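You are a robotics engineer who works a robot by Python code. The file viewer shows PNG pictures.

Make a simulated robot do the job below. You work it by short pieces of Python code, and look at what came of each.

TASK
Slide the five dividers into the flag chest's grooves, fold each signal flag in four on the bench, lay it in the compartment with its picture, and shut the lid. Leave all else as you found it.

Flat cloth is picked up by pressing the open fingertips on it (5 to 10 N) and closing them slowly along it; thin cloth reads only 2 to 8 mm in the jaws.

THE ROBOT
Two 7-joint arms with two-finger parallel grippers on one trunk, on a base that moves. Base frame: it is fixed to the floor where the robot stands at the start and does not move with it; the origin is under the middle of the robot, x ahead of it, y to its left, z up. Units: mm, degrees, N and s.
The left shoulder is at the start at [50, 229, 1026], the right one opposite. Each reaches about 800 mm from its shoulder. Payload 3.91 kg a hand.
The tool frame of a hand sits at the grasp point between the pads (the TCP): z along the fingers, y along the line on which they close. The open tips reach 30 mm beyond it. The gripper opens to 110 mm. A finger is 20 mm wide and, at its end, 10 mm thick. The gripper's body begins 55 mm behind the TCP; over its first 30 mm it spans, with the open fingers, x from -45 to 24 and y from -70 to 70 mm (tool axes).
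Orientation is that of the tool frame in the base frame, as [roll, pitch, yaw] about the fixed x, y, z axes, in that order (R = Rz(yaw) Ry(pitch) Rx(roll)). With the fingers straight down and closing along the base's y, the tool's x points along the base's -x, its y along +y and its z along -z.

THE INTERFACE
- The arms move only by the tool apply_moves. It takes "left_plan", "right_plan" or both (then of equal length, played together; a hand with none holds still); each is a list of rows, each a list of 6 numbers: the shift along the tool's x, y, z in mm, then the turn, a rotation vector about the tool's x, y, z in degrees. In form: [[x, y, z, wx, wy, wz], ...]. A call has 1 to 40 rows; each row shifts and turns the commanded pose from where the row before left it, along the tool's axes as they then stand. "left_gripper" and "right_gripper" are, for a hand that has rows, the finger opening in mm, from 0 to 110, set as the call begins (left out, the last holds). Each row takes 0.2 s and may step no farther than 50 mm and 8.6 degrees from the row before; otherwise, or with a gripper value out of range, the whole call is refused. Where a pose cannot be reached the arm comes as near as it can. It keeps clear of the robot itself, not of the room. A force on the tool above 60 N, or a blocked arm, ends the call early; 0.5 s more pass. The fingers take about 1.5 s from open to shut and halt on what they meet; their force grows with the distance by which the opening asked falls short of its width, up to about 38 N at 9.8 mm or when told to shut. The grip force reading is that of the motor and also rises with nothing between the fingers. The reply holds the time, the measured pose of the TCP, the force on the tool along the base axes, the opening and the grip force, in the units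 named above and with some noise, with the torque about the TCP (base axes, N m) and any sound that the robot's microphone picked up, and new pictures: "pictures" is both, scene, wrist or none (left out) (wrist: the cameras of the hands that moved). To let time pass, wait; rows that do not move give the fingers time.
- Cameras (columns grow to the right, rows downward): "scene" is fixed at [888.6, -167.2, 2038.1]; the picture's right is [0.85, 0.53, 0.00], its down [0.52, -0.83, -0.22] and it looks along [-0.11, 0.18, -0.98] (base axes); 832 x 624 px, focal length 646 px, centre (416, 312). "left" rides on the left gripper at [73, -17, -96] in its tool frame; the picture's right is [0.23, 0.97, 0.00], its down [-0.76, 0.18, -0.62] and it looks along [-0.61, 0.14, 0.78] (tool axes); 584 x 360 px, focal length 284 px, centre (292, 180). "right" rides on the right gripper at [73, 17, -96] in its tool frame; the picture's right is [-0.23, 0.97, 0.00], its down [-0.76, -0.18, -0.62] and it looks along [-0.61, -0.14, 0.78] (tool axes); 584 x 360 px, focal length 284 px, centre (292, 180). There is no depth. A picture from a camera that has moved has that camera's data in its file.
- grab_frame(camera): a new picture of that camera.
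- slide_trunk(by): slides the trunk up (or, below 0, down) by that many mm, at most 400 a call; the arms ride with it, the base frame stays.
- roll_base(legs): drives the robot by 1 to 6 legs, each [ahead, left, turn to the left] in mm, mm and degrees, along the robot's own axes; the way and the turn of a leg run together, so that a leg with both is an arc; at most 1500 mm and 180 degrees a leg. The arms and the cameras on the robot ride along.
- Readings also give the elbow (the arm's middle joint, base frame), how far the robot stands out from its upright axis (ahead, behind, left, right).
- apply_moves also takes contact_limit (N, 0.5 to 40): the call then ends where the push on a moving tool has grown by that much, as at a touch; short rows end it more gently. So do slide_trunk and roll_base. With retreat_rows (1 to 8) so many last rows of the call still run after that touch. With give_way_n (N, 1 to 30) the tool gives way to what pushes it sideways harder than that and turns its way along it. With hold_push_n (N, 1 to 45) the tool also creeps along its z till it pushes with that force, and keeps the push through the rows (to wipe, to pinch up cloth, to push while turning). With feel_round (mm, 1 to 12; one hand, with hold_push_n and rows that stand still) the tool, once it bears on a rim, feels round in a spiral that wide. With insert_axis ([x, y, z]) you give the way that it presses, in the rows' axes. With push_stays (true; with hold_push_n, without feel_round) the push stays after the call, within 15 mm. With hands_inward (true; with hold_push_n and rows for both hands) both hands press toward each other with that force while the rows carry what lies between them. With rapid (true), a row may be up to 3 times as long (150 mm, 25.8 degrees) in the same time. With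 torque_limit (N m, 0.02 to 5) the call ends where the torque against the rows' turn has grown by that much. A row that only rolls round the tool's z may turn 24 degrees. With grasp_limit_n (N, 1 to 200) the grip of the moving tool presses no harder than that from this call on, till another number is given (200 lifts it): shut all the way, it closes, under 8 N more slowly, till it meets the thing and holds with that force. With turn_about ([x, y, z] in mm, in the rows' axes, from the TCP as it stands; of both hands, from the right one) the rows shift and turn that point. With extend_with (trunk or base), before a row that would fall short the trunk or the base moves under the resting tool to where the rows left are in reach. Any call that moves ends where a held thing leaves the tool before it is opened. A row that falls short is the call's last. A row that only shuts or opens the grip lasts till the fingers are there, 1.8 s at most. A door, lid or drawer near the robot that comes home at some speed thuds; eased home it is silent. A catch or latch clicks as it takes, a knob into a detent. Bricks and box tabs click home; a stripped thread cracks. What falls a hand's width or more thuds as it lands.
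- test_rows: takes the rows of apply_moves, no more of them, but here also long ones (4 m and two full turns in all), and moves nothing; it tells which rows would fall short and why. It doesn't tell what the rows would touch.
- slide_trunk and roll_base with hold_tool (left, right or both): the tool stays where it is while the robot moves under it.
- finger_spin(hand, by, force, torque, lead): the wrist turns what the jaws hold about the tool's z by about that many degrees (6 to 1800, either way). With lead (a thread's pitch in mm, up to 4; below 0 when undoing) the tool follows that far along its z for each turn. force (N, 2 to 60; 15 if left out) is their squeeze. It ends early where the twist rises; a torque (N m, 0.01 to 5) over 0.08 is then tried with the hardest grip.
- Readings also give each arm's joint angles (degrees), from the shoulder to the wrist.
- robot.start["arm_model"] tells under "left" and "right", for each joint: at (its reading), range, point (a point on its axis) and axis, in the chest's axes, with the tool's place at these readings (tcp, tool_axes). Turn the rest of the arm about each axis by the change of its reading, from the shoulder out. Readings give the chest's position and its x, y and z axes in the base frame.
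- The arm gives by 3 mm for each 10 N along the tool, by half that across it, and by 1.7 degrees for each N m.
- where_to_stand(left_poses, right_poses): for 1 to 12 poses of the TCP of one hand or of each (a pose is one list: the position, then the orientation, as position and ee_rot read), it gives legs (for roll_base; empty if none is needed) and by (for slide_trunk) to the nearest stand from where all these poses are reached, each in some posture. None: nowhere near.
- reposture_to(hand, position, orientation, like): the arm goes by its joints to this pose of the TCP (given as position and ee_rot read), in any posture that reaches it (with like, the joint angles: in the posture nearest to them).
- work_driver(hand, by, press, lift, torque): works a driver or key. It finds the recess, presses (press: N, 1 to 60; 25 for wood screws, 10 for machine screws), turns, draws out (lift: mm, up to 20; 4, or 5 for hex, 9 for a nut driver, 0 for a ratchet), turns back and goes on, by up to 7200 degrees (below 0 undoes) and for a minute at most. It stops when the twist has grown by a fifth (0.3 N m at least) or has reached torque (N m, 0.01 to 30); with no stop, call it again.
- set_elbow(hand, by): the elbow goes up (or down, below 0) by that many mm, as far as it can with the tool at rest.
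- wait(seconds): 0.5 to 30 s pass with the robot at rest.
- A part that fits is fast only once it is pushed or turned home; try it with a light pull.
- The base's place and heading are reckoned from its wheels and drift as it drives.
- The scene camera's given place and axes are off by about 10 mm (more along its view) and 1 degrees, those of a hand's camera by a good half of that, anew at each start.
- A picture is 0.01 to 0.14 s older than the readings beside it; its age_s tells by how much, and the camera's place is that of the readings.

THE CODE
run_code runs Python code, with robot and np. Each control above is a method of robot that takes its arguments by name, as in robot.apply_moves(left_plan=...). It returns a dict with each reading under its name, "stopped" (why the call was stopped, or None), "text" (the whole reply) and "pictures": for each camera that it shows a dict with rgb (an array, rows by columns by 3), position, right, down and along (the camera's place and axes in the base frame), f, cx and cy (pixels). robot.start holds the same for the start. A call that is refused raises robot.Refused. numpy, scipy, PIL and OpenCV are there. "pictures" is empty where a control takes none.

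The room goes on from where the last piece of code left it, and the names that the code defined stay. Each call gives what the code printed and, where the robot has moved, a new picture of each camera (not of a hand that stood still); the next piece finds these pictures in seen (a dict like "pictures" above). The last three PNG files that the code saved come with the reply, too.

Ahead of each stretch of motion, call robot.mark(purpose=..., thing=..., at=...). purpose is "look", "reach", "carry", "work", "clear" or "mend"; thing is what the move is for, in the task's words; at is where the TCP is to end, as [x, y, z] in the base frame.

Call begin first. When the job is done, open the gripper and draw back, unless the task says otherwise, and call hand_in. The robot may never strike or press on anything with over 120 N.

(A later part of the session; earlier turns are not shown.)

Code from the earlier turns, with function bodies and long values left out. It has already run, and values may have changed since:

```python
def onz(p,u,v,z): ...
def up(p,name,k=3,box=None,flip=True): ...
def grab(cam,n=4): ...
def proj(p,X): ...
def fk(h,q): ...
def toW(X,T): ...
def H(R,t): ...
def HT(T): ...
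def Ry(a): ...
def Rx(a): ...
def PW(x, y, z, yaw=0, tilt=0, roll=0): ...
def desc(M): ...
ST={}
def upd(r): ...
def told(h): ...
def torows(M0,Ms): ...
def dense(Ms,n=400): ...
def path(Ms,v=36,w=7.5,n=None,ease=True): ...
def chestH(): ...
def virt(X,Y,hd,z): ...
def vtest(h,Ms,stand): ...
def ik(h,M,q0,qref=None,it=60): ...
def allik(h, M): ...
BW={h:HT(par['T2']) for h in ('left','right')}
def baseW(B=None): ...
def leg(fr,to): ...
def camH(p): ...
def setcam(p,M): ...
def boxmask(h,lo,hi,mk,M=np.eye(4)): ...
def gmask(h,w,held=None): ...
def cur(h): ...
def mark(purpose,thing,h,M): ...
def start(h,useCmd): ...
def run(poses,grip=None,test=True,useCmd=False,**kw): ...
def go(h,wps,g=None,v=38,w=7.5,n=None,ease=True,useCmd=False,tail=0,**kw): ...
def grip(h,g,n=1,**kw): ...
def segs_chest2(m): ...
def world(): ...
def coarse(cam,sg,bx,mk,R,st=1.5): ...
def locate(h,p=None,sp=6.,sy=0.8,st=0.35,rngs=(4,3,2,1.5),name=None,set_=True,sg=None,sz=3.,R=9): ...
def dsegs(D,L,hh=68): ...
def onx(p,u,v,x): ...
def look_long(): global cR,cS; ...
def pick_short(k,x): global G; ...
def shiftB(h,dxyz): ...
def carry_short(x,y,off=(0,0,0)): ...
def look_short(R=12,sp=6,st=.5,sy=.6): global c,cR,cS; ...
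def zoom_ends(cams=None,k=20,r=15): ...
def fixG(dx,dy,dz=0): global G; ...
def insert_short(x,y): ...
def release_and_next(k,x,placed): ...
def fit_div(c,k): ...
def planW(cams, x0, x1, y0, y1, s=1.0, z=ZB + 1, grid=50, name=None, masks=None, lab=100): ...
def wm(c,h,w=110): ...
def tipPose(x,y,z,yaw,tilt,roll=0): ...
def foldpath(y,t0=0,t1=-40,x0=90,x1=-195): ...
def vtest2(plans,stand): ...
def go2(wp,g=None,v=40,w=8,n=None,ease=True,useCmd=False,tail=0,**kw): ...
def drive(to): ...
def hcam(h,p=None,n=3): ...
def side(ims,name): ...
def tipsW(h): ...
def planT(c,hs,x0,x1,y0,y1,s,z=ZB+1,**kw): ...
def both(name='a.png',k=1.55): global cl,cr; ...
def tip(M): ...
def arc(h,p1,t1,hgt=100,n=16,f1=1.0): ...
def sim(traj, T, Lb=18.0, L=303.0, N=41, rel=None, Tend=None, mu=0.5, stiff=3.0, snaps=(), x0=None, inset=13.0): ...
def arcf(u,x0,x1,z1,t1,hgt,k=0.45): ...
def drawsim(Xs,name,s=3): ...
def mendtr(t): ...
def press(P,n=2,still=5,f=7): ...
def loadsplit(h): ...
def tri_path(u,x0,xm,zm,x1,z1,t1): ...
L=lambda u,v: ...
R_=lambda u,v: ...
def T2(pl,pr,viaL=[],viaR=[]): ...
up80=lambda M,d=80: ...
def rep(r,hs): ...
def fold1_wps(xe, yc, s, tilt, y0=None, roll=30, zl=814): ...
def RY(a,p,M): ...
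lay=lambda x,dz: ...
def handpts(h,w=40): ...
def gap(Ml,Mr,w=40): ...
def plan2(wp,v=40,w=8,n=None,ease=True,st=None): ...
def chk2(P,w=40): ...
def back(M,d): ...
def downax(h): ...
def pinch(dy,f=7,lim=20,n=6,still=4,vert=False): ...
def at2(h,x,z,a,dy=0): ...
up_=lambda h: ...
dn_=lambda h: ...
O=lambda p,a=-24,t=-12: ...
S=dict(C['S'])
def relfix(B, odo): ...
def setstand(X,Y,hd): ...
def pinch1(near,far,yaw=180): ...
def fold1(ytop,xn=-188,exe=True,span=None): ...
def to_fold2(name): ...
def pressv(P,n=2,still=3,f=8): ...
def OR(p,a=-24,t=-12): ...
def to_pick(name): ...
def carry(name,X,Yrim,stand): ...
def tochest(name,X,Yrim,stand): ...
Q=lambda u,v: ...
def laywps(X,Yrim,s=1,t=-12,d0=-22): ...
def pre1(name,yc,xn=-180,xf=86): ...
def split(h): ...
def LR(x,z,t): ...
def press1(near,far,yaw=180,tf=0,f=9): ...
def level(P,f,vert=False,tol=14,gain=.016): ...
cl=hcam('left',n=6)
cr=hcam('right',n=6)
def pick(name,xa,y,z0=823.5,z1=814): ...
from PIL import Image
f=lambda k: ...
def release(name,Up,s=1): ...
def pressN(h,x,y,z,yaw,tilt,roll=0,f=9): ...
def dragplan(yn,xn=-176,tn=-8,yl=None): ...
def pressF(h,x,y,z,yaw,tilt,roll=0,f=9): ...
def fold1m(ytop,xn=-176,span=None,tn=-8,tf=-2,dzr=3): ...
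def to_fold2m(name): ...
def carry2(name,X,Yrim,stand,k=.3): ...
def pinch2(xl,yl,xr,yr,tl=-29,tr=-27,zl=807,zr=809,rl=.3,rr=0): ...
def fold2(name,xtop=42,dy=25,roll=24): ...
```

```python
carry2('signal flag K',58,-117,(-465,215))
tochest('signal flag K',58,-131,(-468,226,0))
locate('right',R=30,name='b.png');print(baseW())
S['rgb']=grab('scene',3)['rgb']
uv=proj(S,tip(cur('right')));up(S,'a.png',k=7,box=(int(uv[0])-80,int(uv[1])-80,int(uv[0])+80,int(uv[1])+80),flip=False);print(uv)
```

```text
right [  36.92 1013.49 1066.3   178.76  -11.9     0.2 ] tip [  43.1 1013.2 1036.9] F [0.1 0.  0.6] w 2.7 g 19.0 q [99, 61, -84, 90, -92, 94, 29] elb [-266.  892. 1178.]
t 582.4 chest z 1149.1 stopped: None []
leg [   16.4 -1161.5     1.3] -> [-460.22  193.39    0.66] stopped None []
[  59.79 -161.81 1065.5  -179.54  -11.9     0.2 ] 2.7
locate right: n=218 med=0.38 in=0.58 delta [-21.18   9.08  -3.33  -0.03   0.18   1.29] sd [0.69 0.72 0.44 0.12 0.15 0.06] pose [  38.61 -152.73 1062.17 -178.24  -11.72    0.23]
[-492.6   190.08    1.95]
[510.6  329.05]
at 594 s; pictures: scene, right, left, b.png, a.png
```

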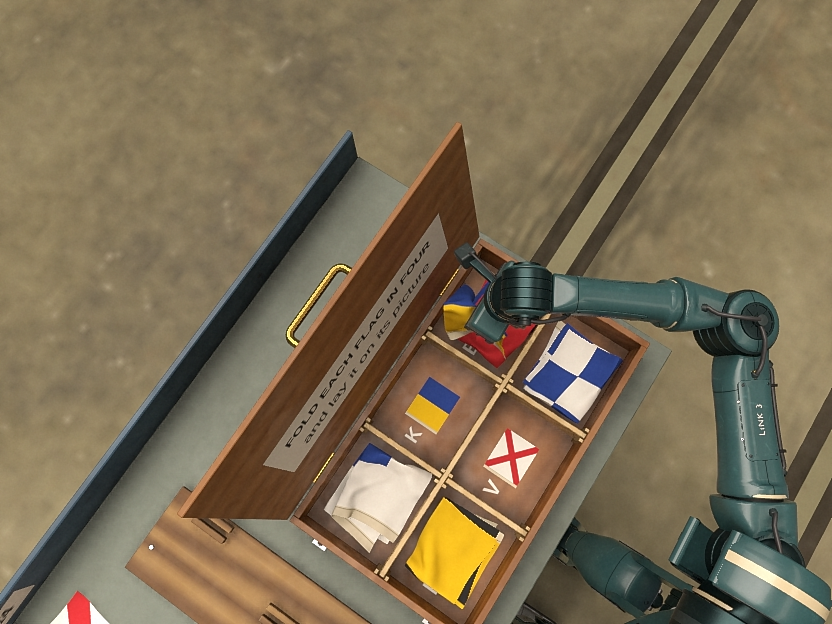

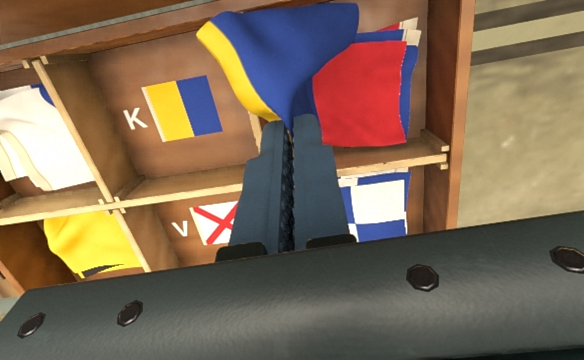

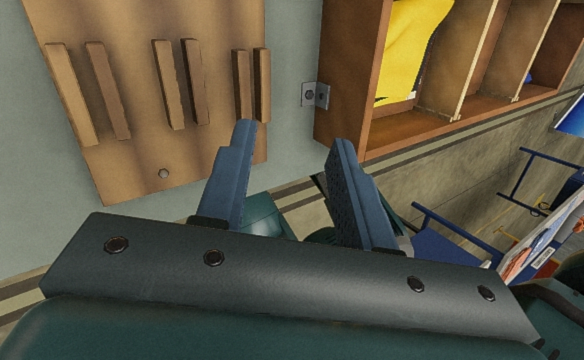

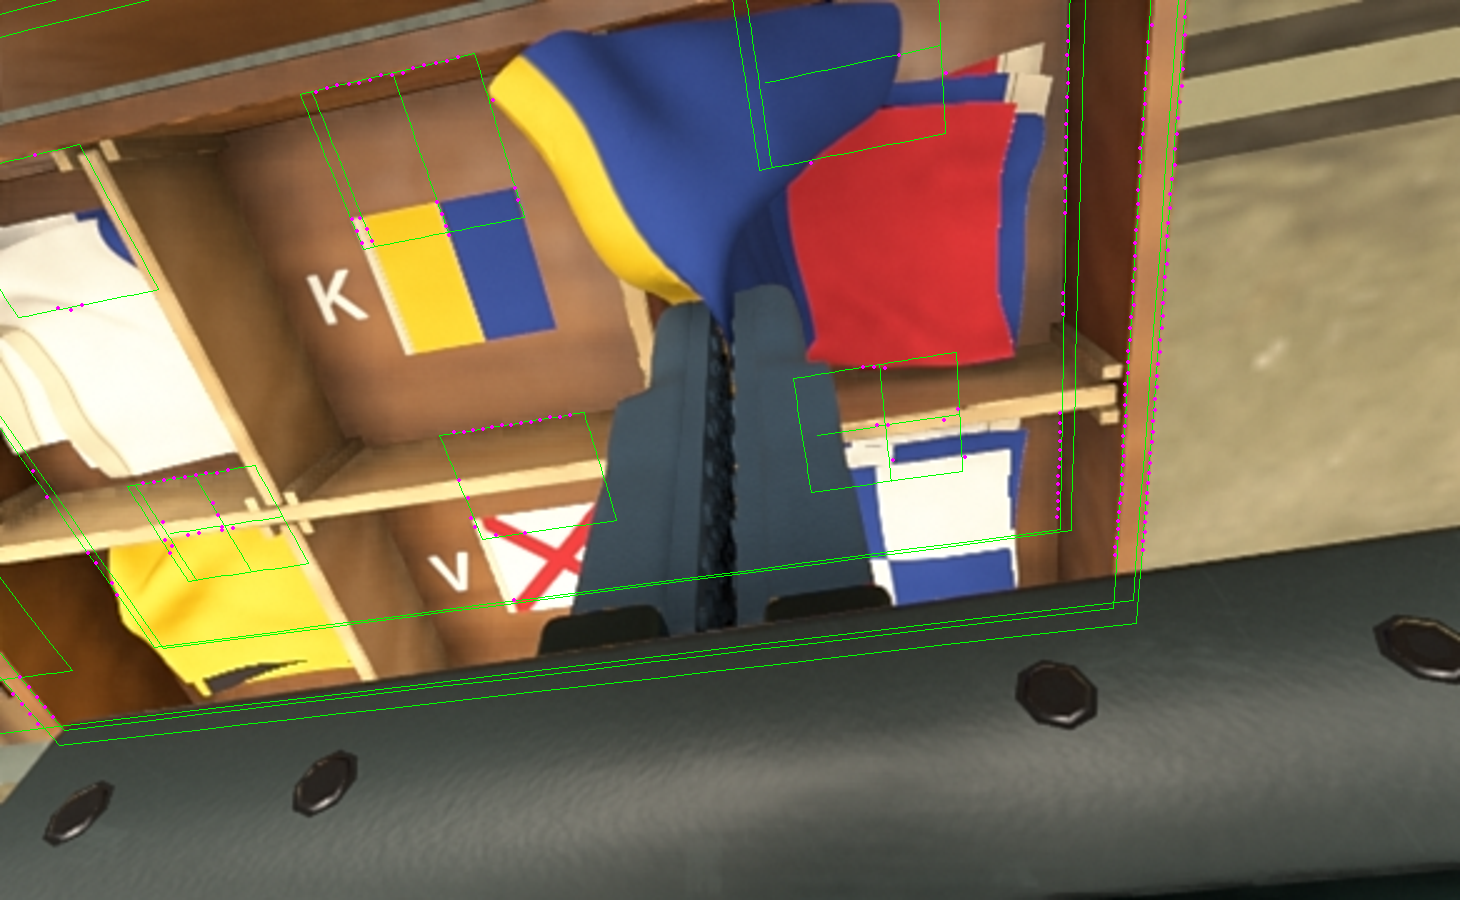

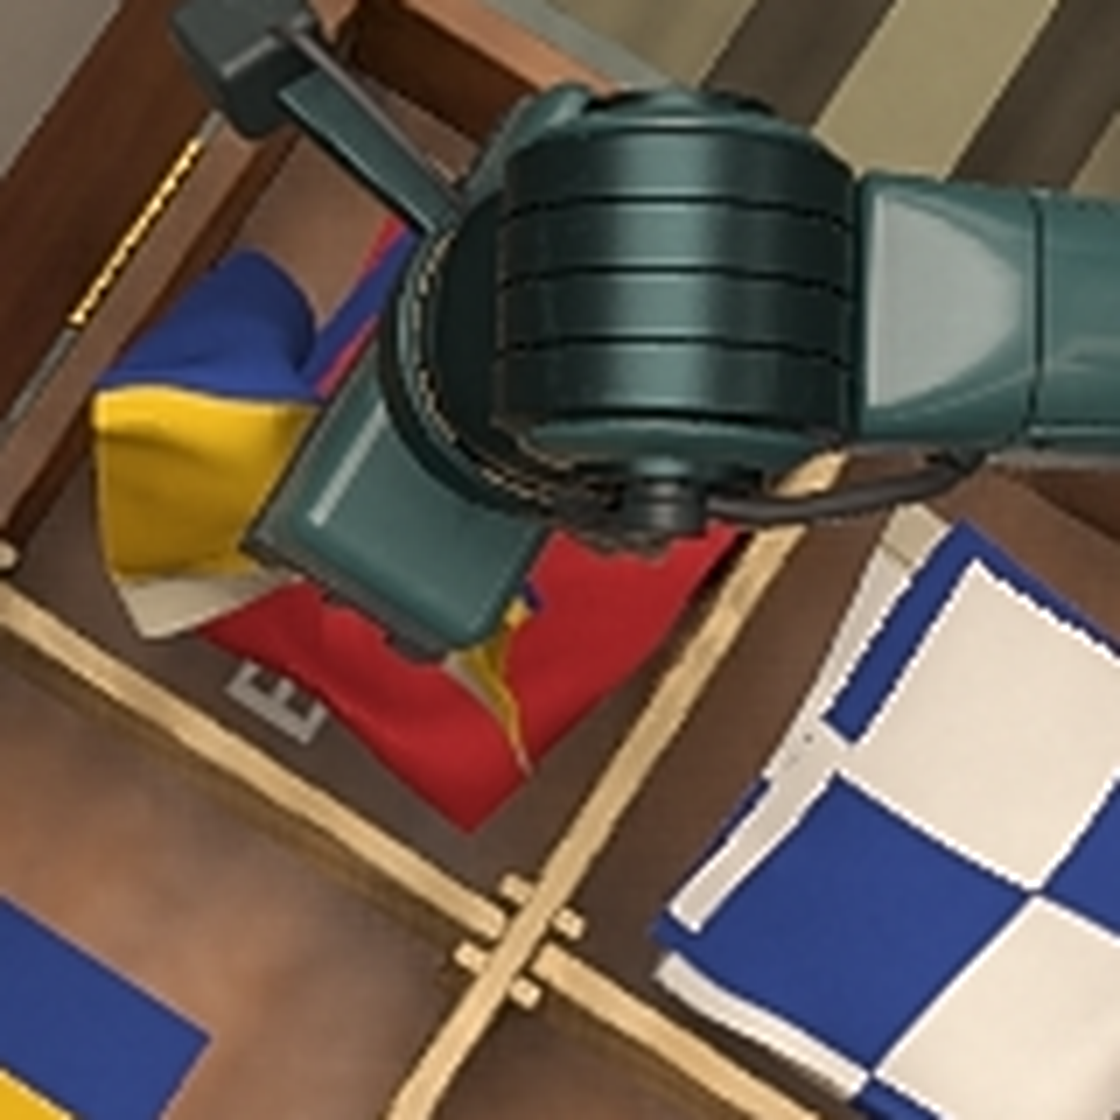

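```python
BW['right']=H(np.eye(3),[55,0,0])@BW['right']
locate('right',R=14,name='b.png');print(baseW(),tip(cur('right')))
c=hcam('right');c2=c
for u,v in [(197,36),(358,5),(256,110)]:
    print([onz(c,u,v,z).round(0) for z in (1030,950,880)])
for u,v in [(444,305),(451,340),(506,359),(466,285)]:
    print([onz(S,u,v,z).round(0) for z in (1010,950,880)])
```

```text
locate right: n=343 med=0.36 in=0.58 delta [-1.21 -1.33 -0.81  0.31 -0.42  0.27] sd [0.4  0.44 0.26 0.08 0.1  0.05] pose [  92.4  -154.06 1061.36 -178.04  -12.15   -0.08]
[-432.65  192.14    2.22] [  98.71 -153.8  1032.03]
[array([ 147., -122., 1030.]), array([153., -94., 950.]), array([158., -70., 880.])]
[array([ 146., -188., 1030.]), array([ 151., -201.,  950.]), array([ 155., -213.,  880.])]
[array([ 113., -139., 1030.]), array([  98., -122.,  950.]), array([  85., -107.,  880.])]
[array([ 157., -132., 1010.]), array([ 163., -145.,  950.]), array([ 170., -160.,  880.])]
[array([ 115.,  -89., 1010.]), array([ 119., -100.,  950.]), array([ 123., -112.,  880.])]
[array([  25., -112., 1010.]), array([  23., -124.,  950.]), array([  21., -138.,  880.])]
[array([ 145., -180., 1010.]), array([ 150., -196.,  950.]), array([ 157., -214.,  880.])]
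at 595 s; pictures: b.png
```

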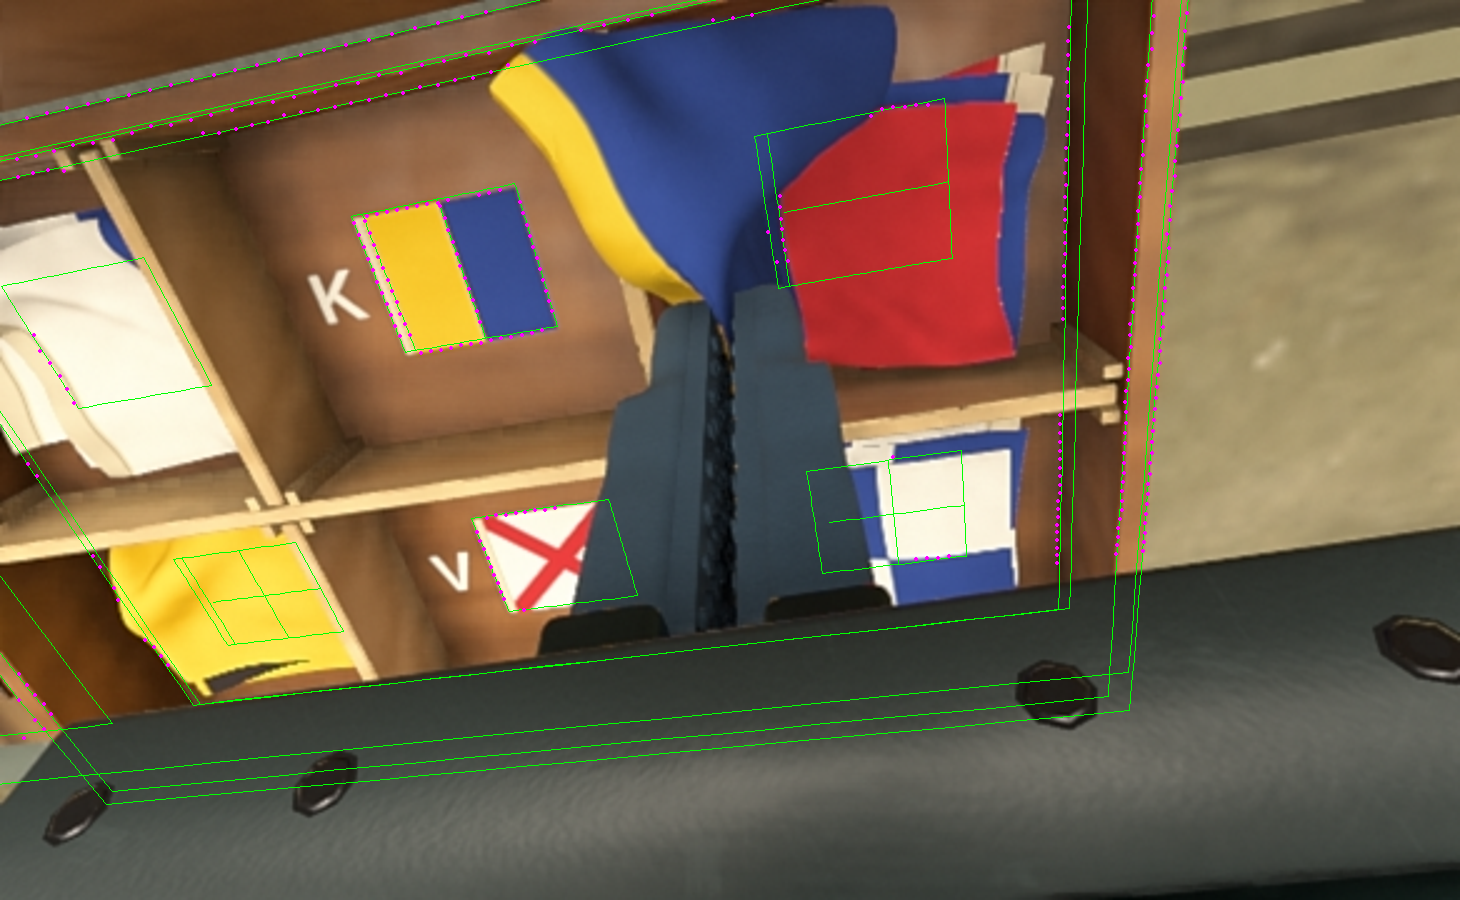

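```python
W_=laywps(93,-97)
W_=[tipPose(96,-158,1014,181,-12),tipPose(94,-136,993,180,-12)]+W_[1:]
W_[-1]=tipPose(93,54,830,180,-12,12)
mark('carry','signal flag K','right',W_[-1])
go('right',W_,v=24)
S['rgb']=grab('scene',3)['rgb'];up(S,'a.png',k=6,box=(350,310,540,490),flip=False)
```

```text
right [  86.89   60.6   858.59 -179.94  -12.14   11.61] tip [ 93.1  54.6 829.9] F [-0.  -0.4  0.6] w 2.7 g 19.1 q [81, 29, -97, 90, -114, 85, 68] elb [ -96. -158. 1100.]
t 598.1 chest z 1149.4 stopped: None []
at 598 s; pictures: scene, right, a.png
```

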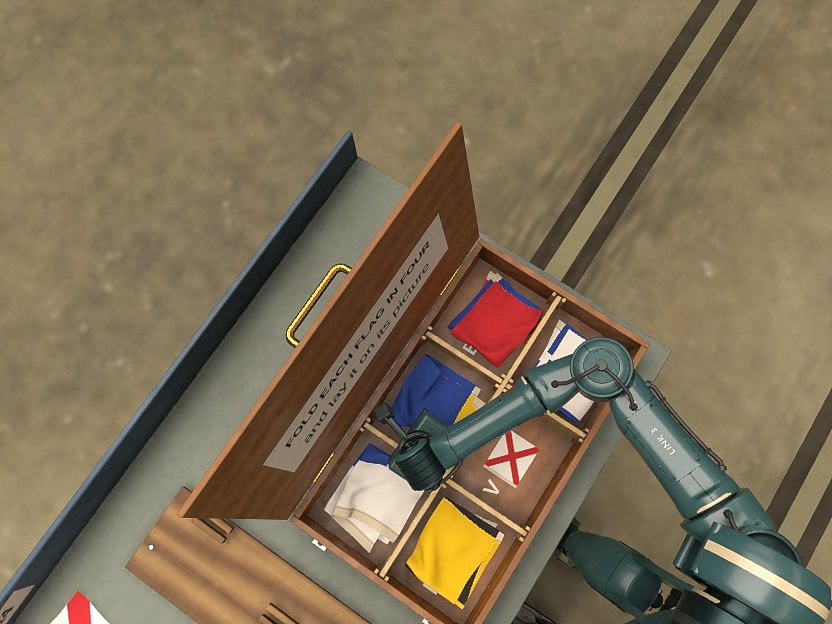

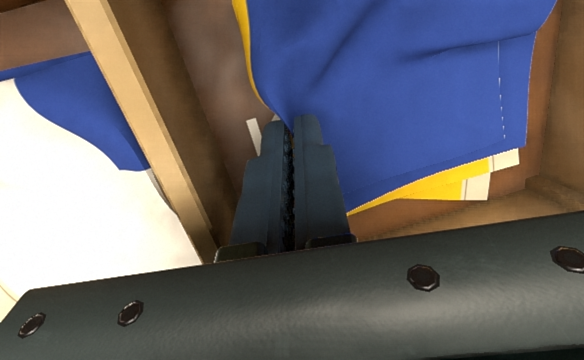

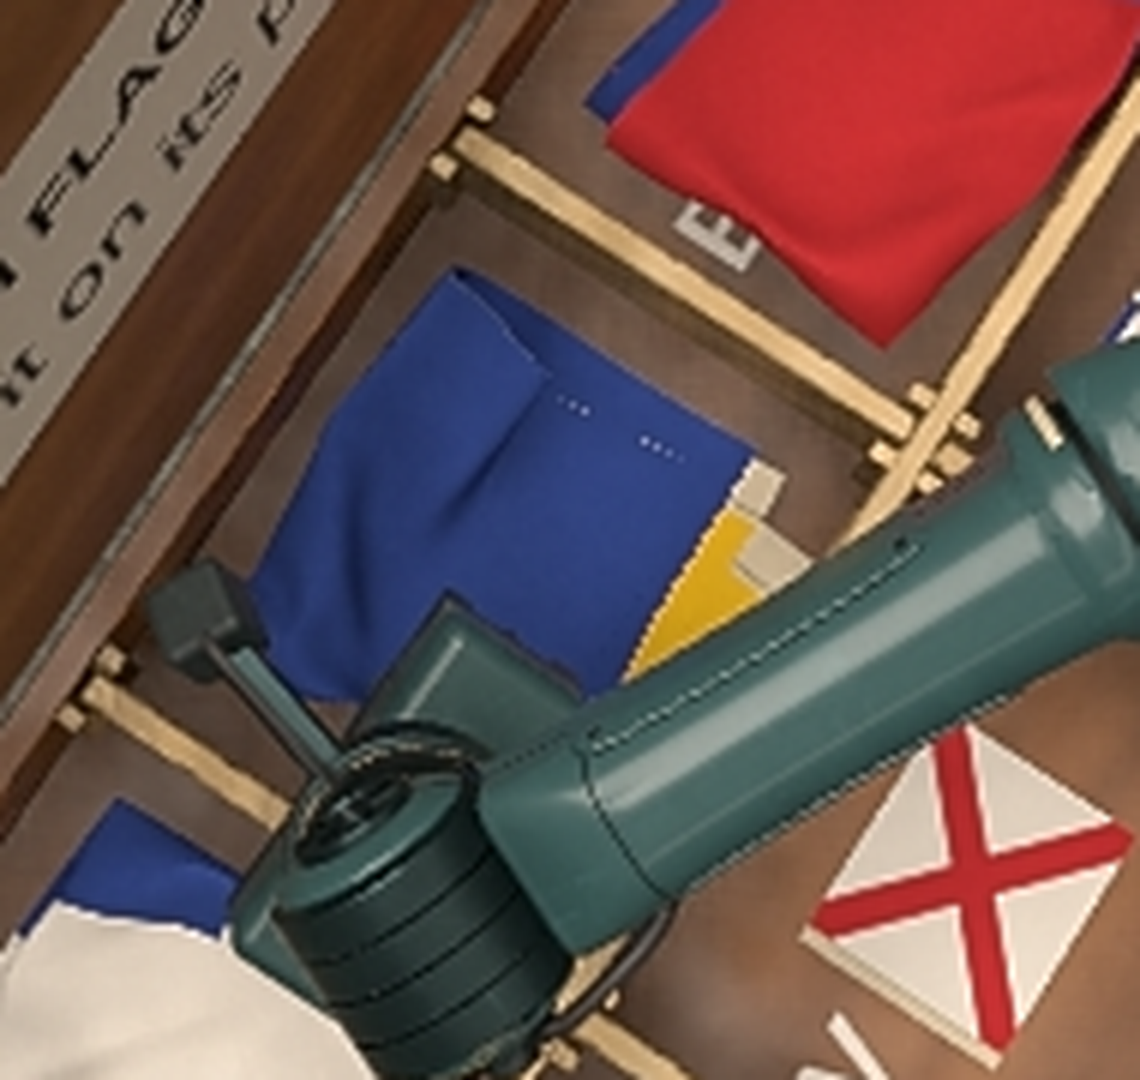

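```python
c=hcam('right',n=5)
planW([c],-20,180,-110,110,6,z=811,grid=20,lab=20,name='b.png')
planW([S],-20,180,-110,110,6,z=813,grid=20,lab=20,name='a.png');
```

```text
at 598 s; pictures: b.png, a.png
```

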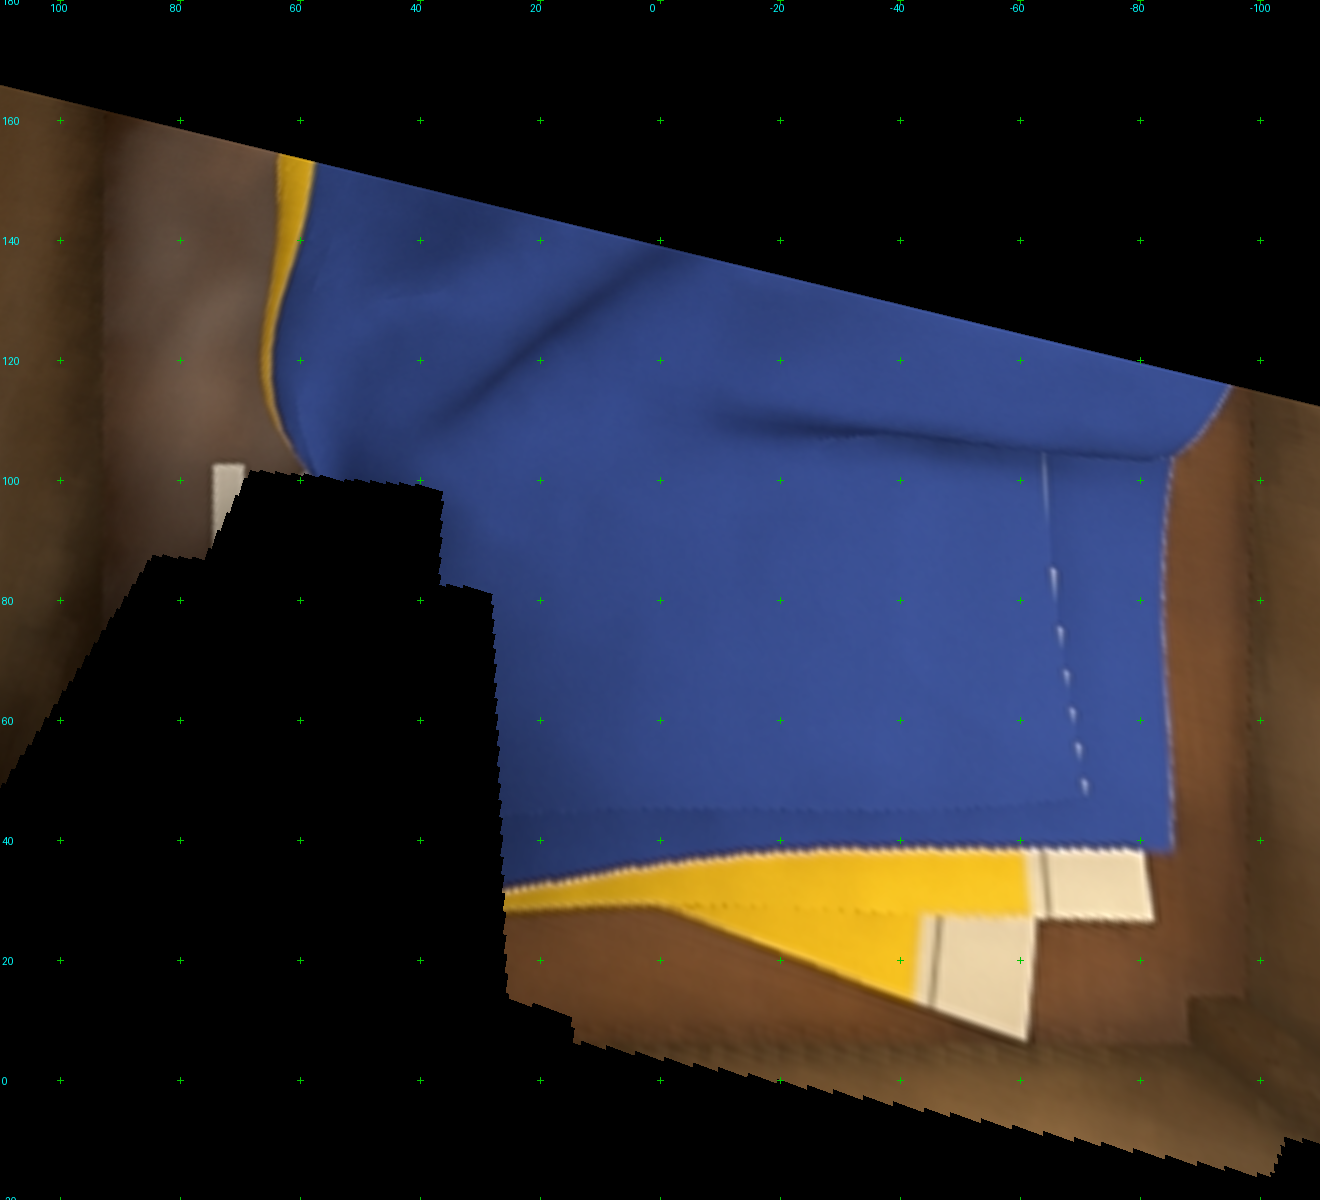

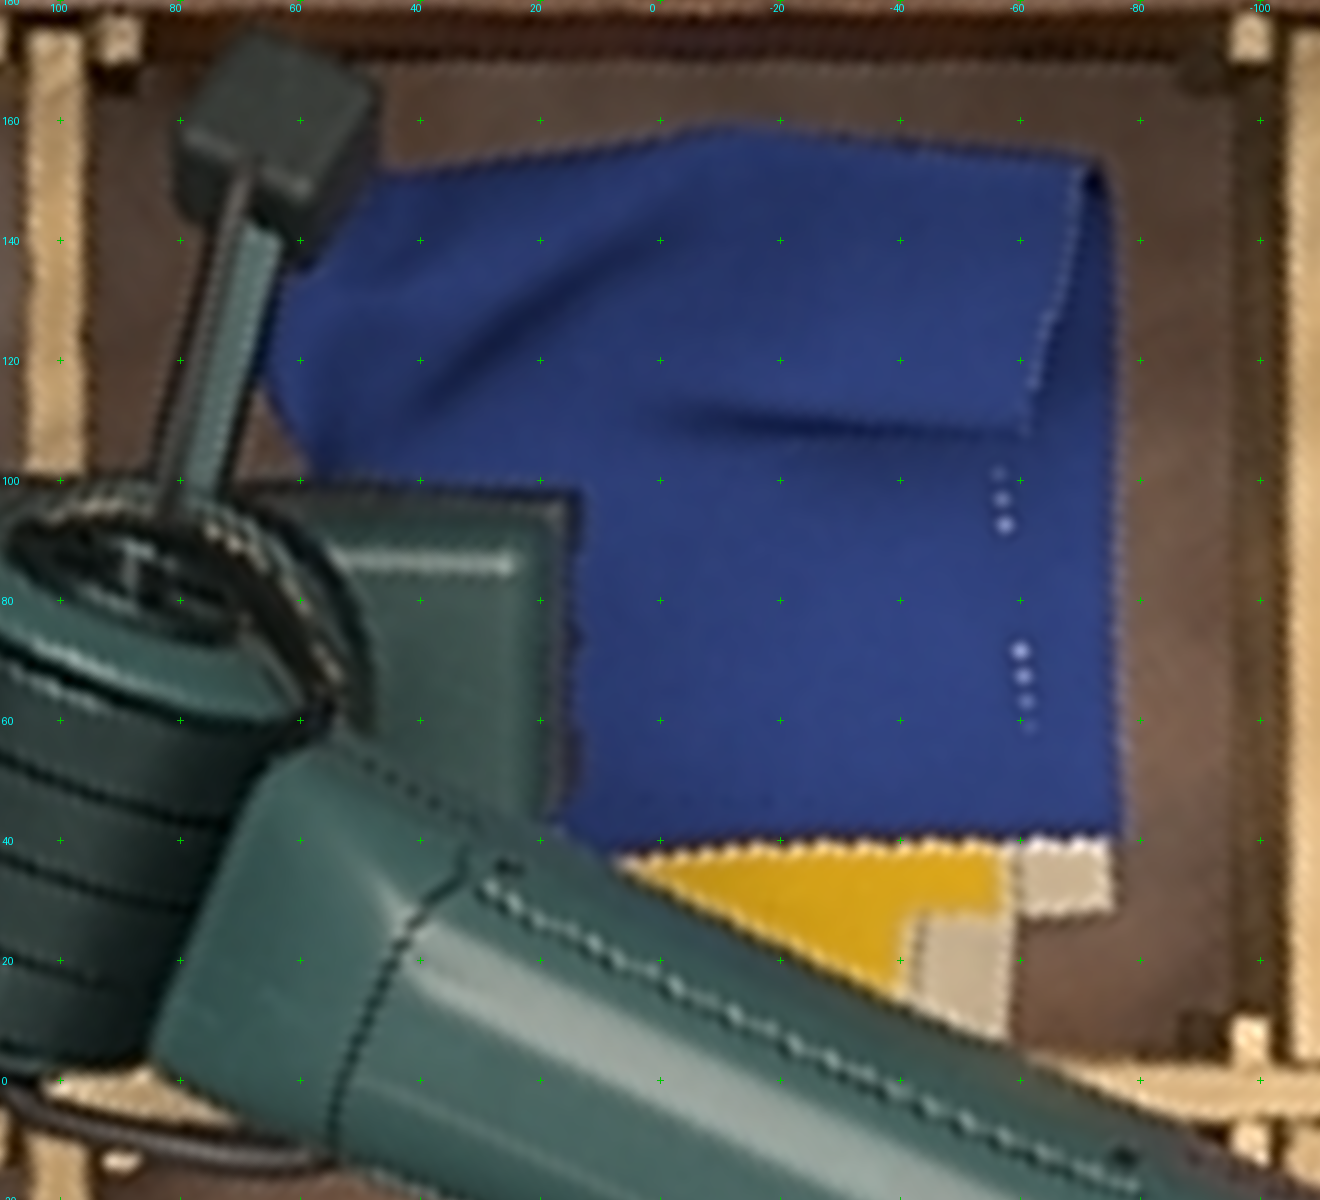

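```python
t=tip(cur('right'))
Up=tipPose(66,-48,868,180,-4,0)
mark('clear','signal flag K','right',Up)
Ms=[tipPose(t[0],t[1],t[2]+d,180,-12,11) for d in (1,5,14)]+path([tipPose(t[0],t[1],t[2]+14,180,-12,11),tipPose(88,38,878,180,-10,7),tipPose(76,-12,884,180,-6,2),Up],v=34)
run({'right':Ms},{'right':22})
c=hcam('right',n=5);S['rgb']=grab('scene',3)['rgb']
planW([c],-20,180,-110,110,6,z=811,grid=20,lab=20,name='b.png')
planW([S],-20,180,-110,310,4,z=813,grid=20,lab=20,name='a.png');
```

```text
right [ 63.09 -47.84 899.26 179.9   -3.94   0.62] tip [ 65.2 -48.2 869.3] F [-0.4  0.2  0.4] w 21.8 g 0.1 q [84, 51, -92, 98, -98, 82, 49] elb [-161. -257. 1119.]
t 600.3 chest z 1147.5 stopped: None []
at 600 s; pictures: scene, right, b.png, a.png
```

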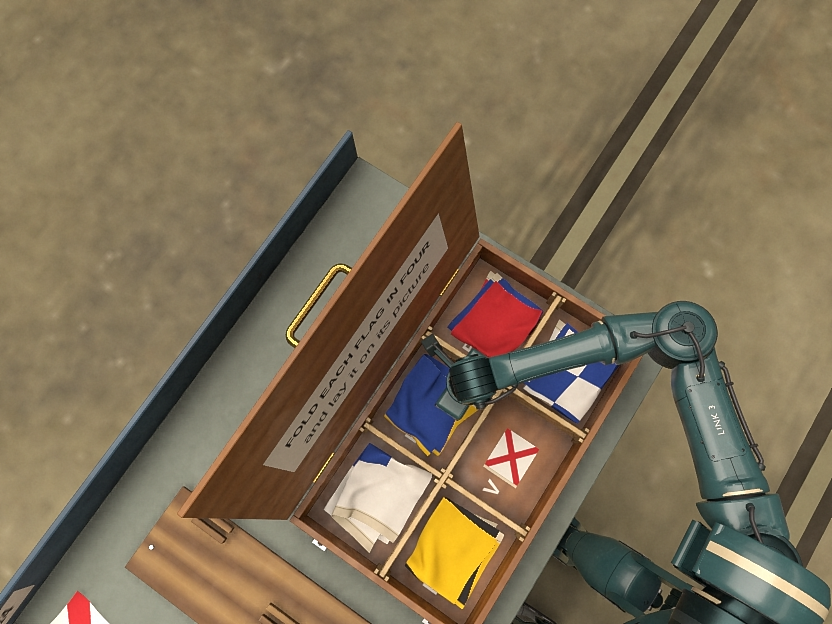

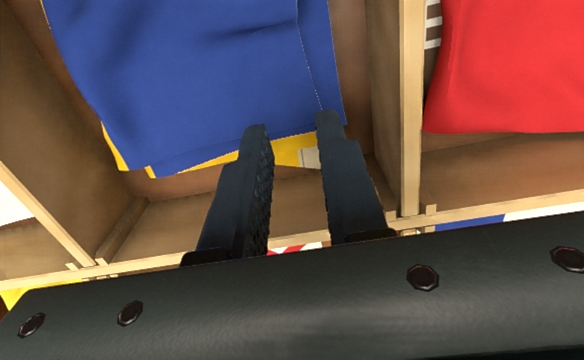

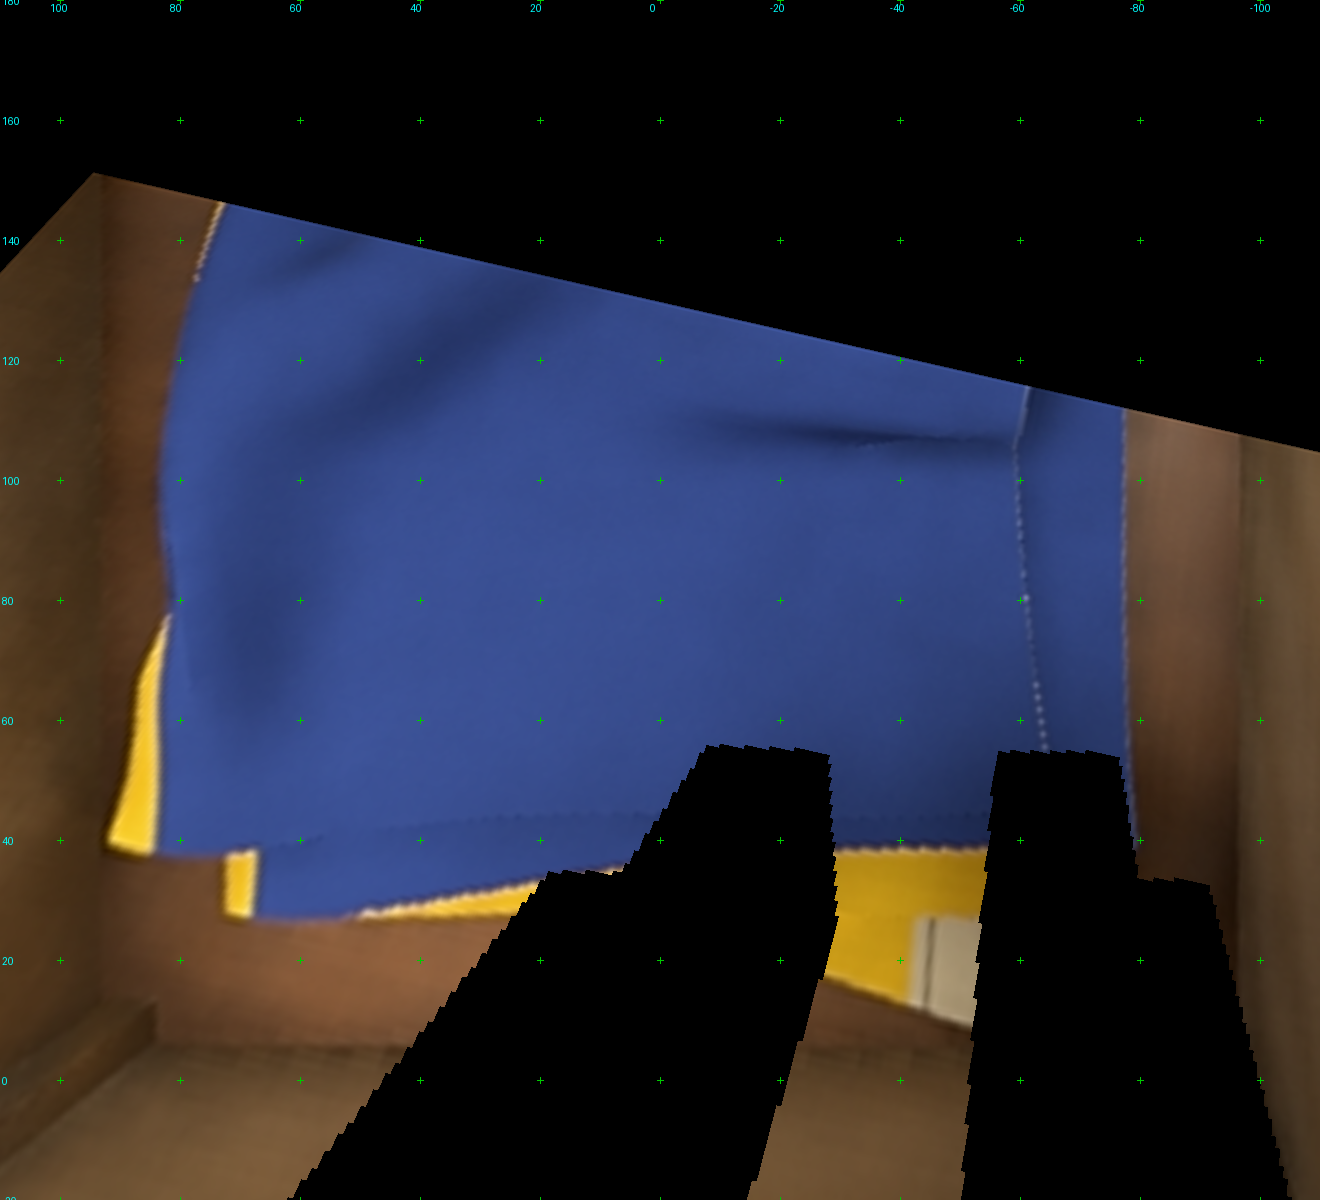

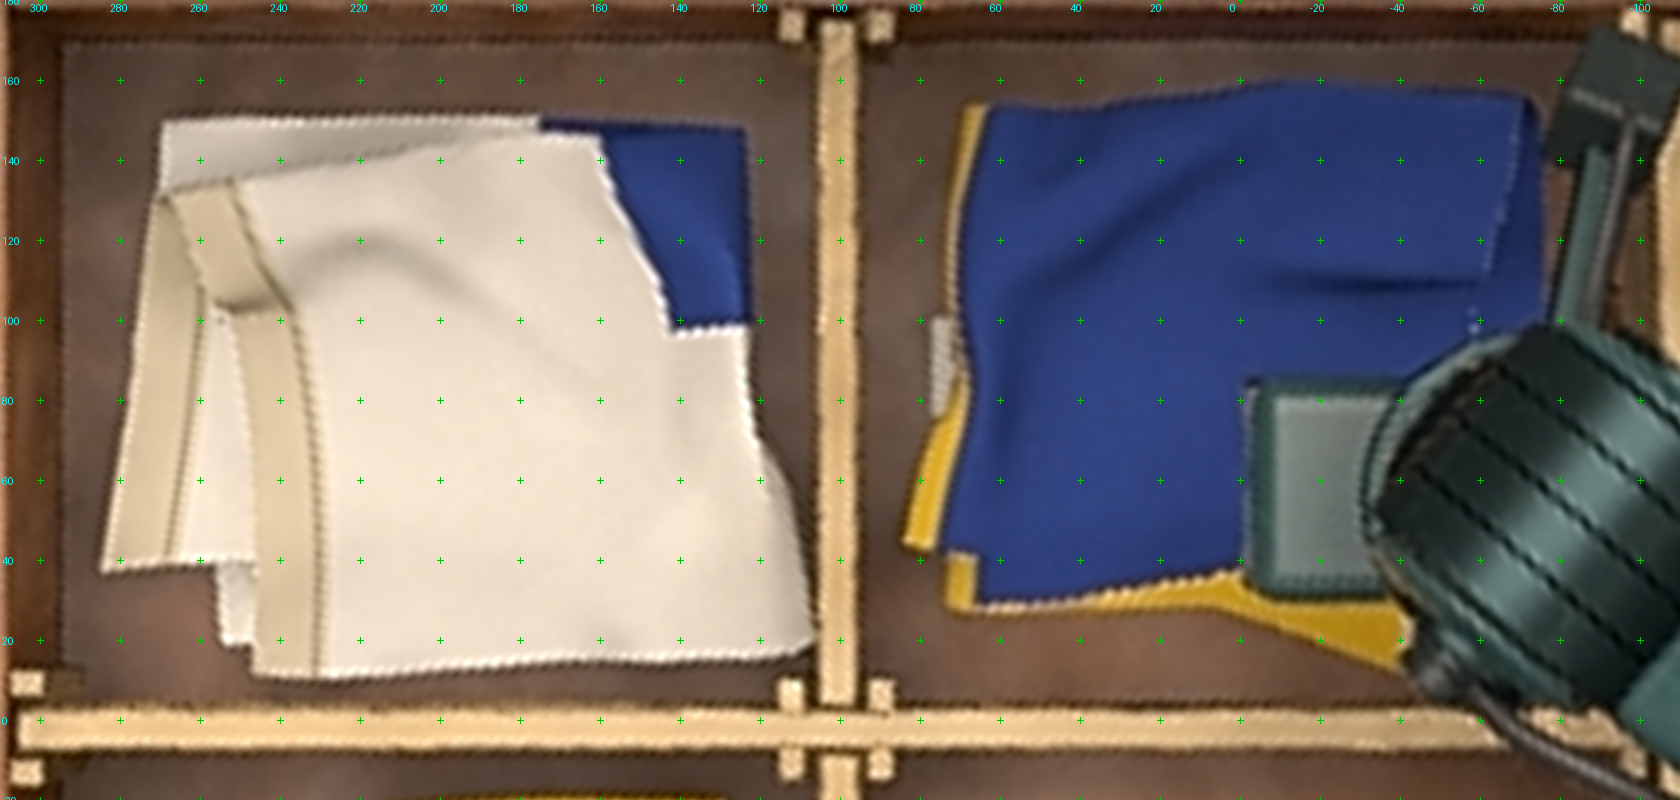

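```python
P={'right':tipPose(64,-55.5,811,180,-3,-1.6)}
mark('mend','signal flag K','right',tipPose(48,-53,811,180,-3,-1.6))
go('right',[H(np.eye(3),[0,0,8])@P['right']],v=26)
pressv(P,f=5,still=4)
print(split('right'))
both('a.png')
```

```text
right [ 63.28 -56.13 848.32 179.9   -2.84  -1.48] tip [ 64.8 -55.4 818.4] F [-0.2  0.1  0.6] w 21.8 g 0.1 q [78, 51, -93, 94, -99, 76, 46] elb [-164. -258. 1098.]
t 601.5 chest z 1147.5 stopped: None []
right [ 62.51 -56.3  846.21 179.8   -3.24  -2.28] tip [ 64.2 -55.1 816.3] F [ 1.2 -0.3  4.4] w 21.8 g 0.1 q [78, 52, -93, 94, -99, 75, 46] elb [-167. -261. 1097.]
t 602.9 chest z 1147.5 stopped: None []
-6.577464080366201
at 603 s; pictures: scene, right, a.png
```

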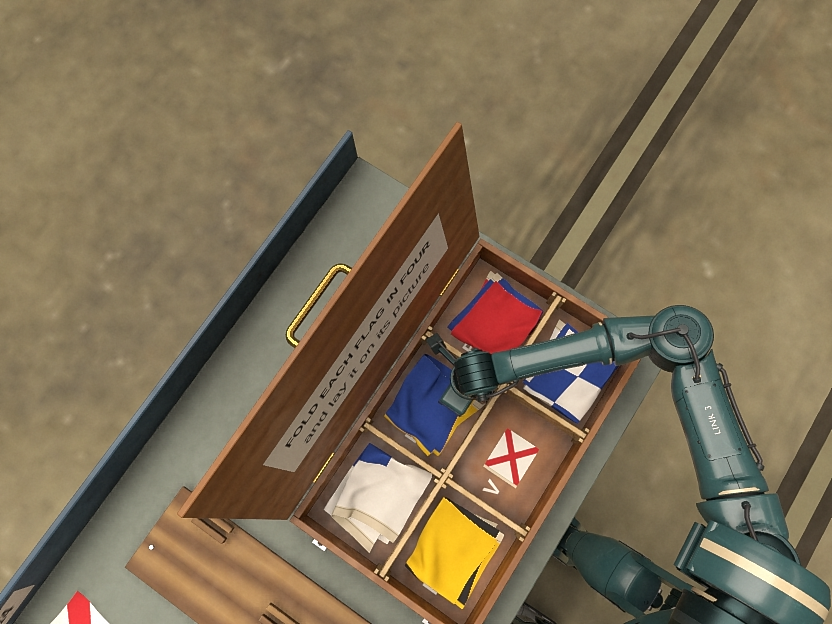

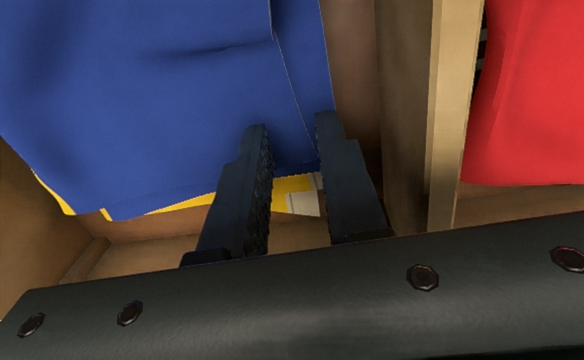

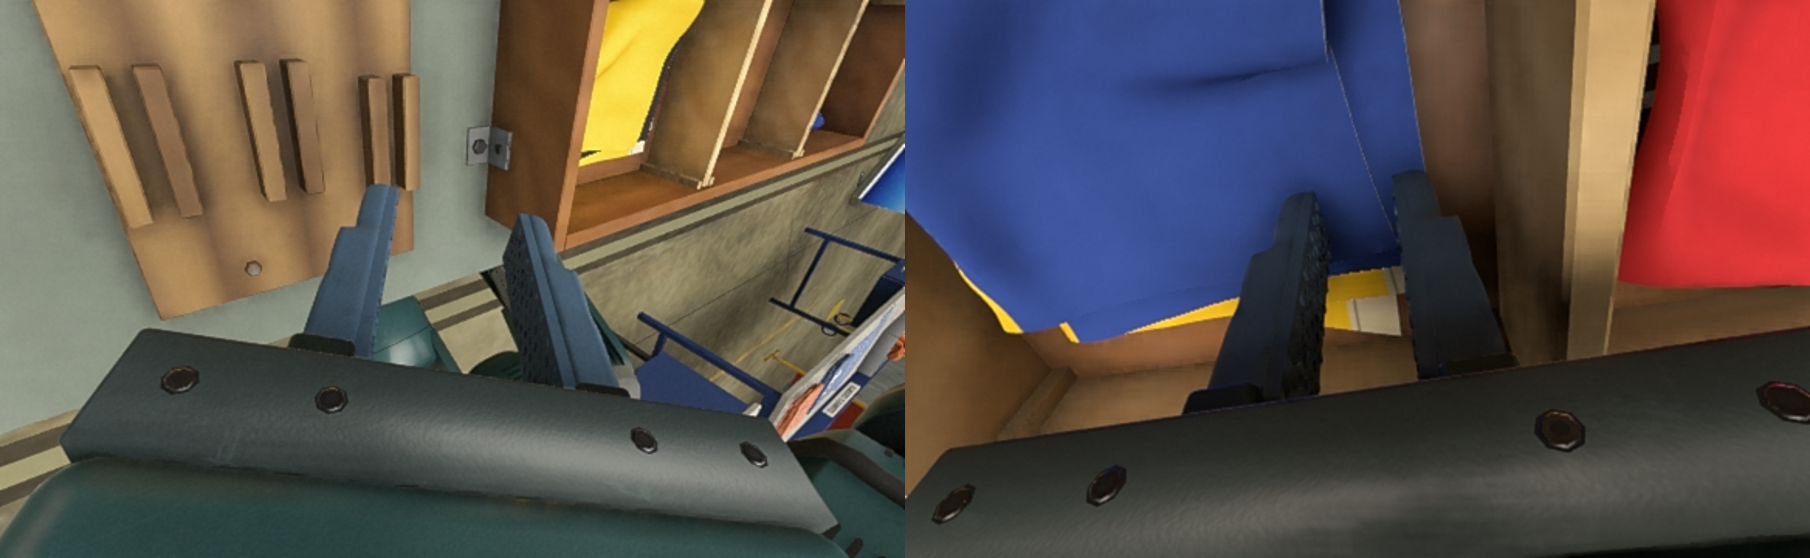

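```python
M=cur('right')
run({'right':[H(np.eye(3),[-17*k/6,1.5*k/6,-1.2])@M for k in range(1,7)]},hold_push_n=5,insert_axis=downax('right'))
M=cur('right')
mark('clear','signal flag K','right',H(np.eye(3),[12,50,80])@M)
go('right',[H(np.eye(3),[0,0,14])@M,H(np.eye(3),[10,14,66])@M,tipPose(62,20,900,180,-6,0)],v=34)
c=hcam('right',n=5);S['rgb']=grab('scene',3)['rgb']
planW([c],-20,180,-110,110,5,z=813,grid=20,lab=20,name='b.png')
planW([S],-20,180,-110,310,4,z=813,grid=20,lab=20,name='a.png');
```

```text
right [ 46.23 -55.25 846.05 179.8   -3.34  -2.28] tip [ 48.  -54.1 816.1] F [1.5 0.3 4.4] w 21.8 g 0.1 q [77, 54, -93, 99, -100, 75, 48] elb [-175. -268. 1097.]
t 604.6 chest z 1147.5 stopped: None []
right [  57.77   20.38  927.17 -179.81   -5.84    0.42] tip [ 60.8  20.2 897.3] F [-0.1 -0.1  0.1] w 21.8 g 0.1 q [85, 43, -89, 100, -99, 86, 59] elb [-132. -226. 1122.]
t 606.3 chest z 1147.5 stopped: None []
at 606 s; pictures: scene, right, b.png, a.png
```

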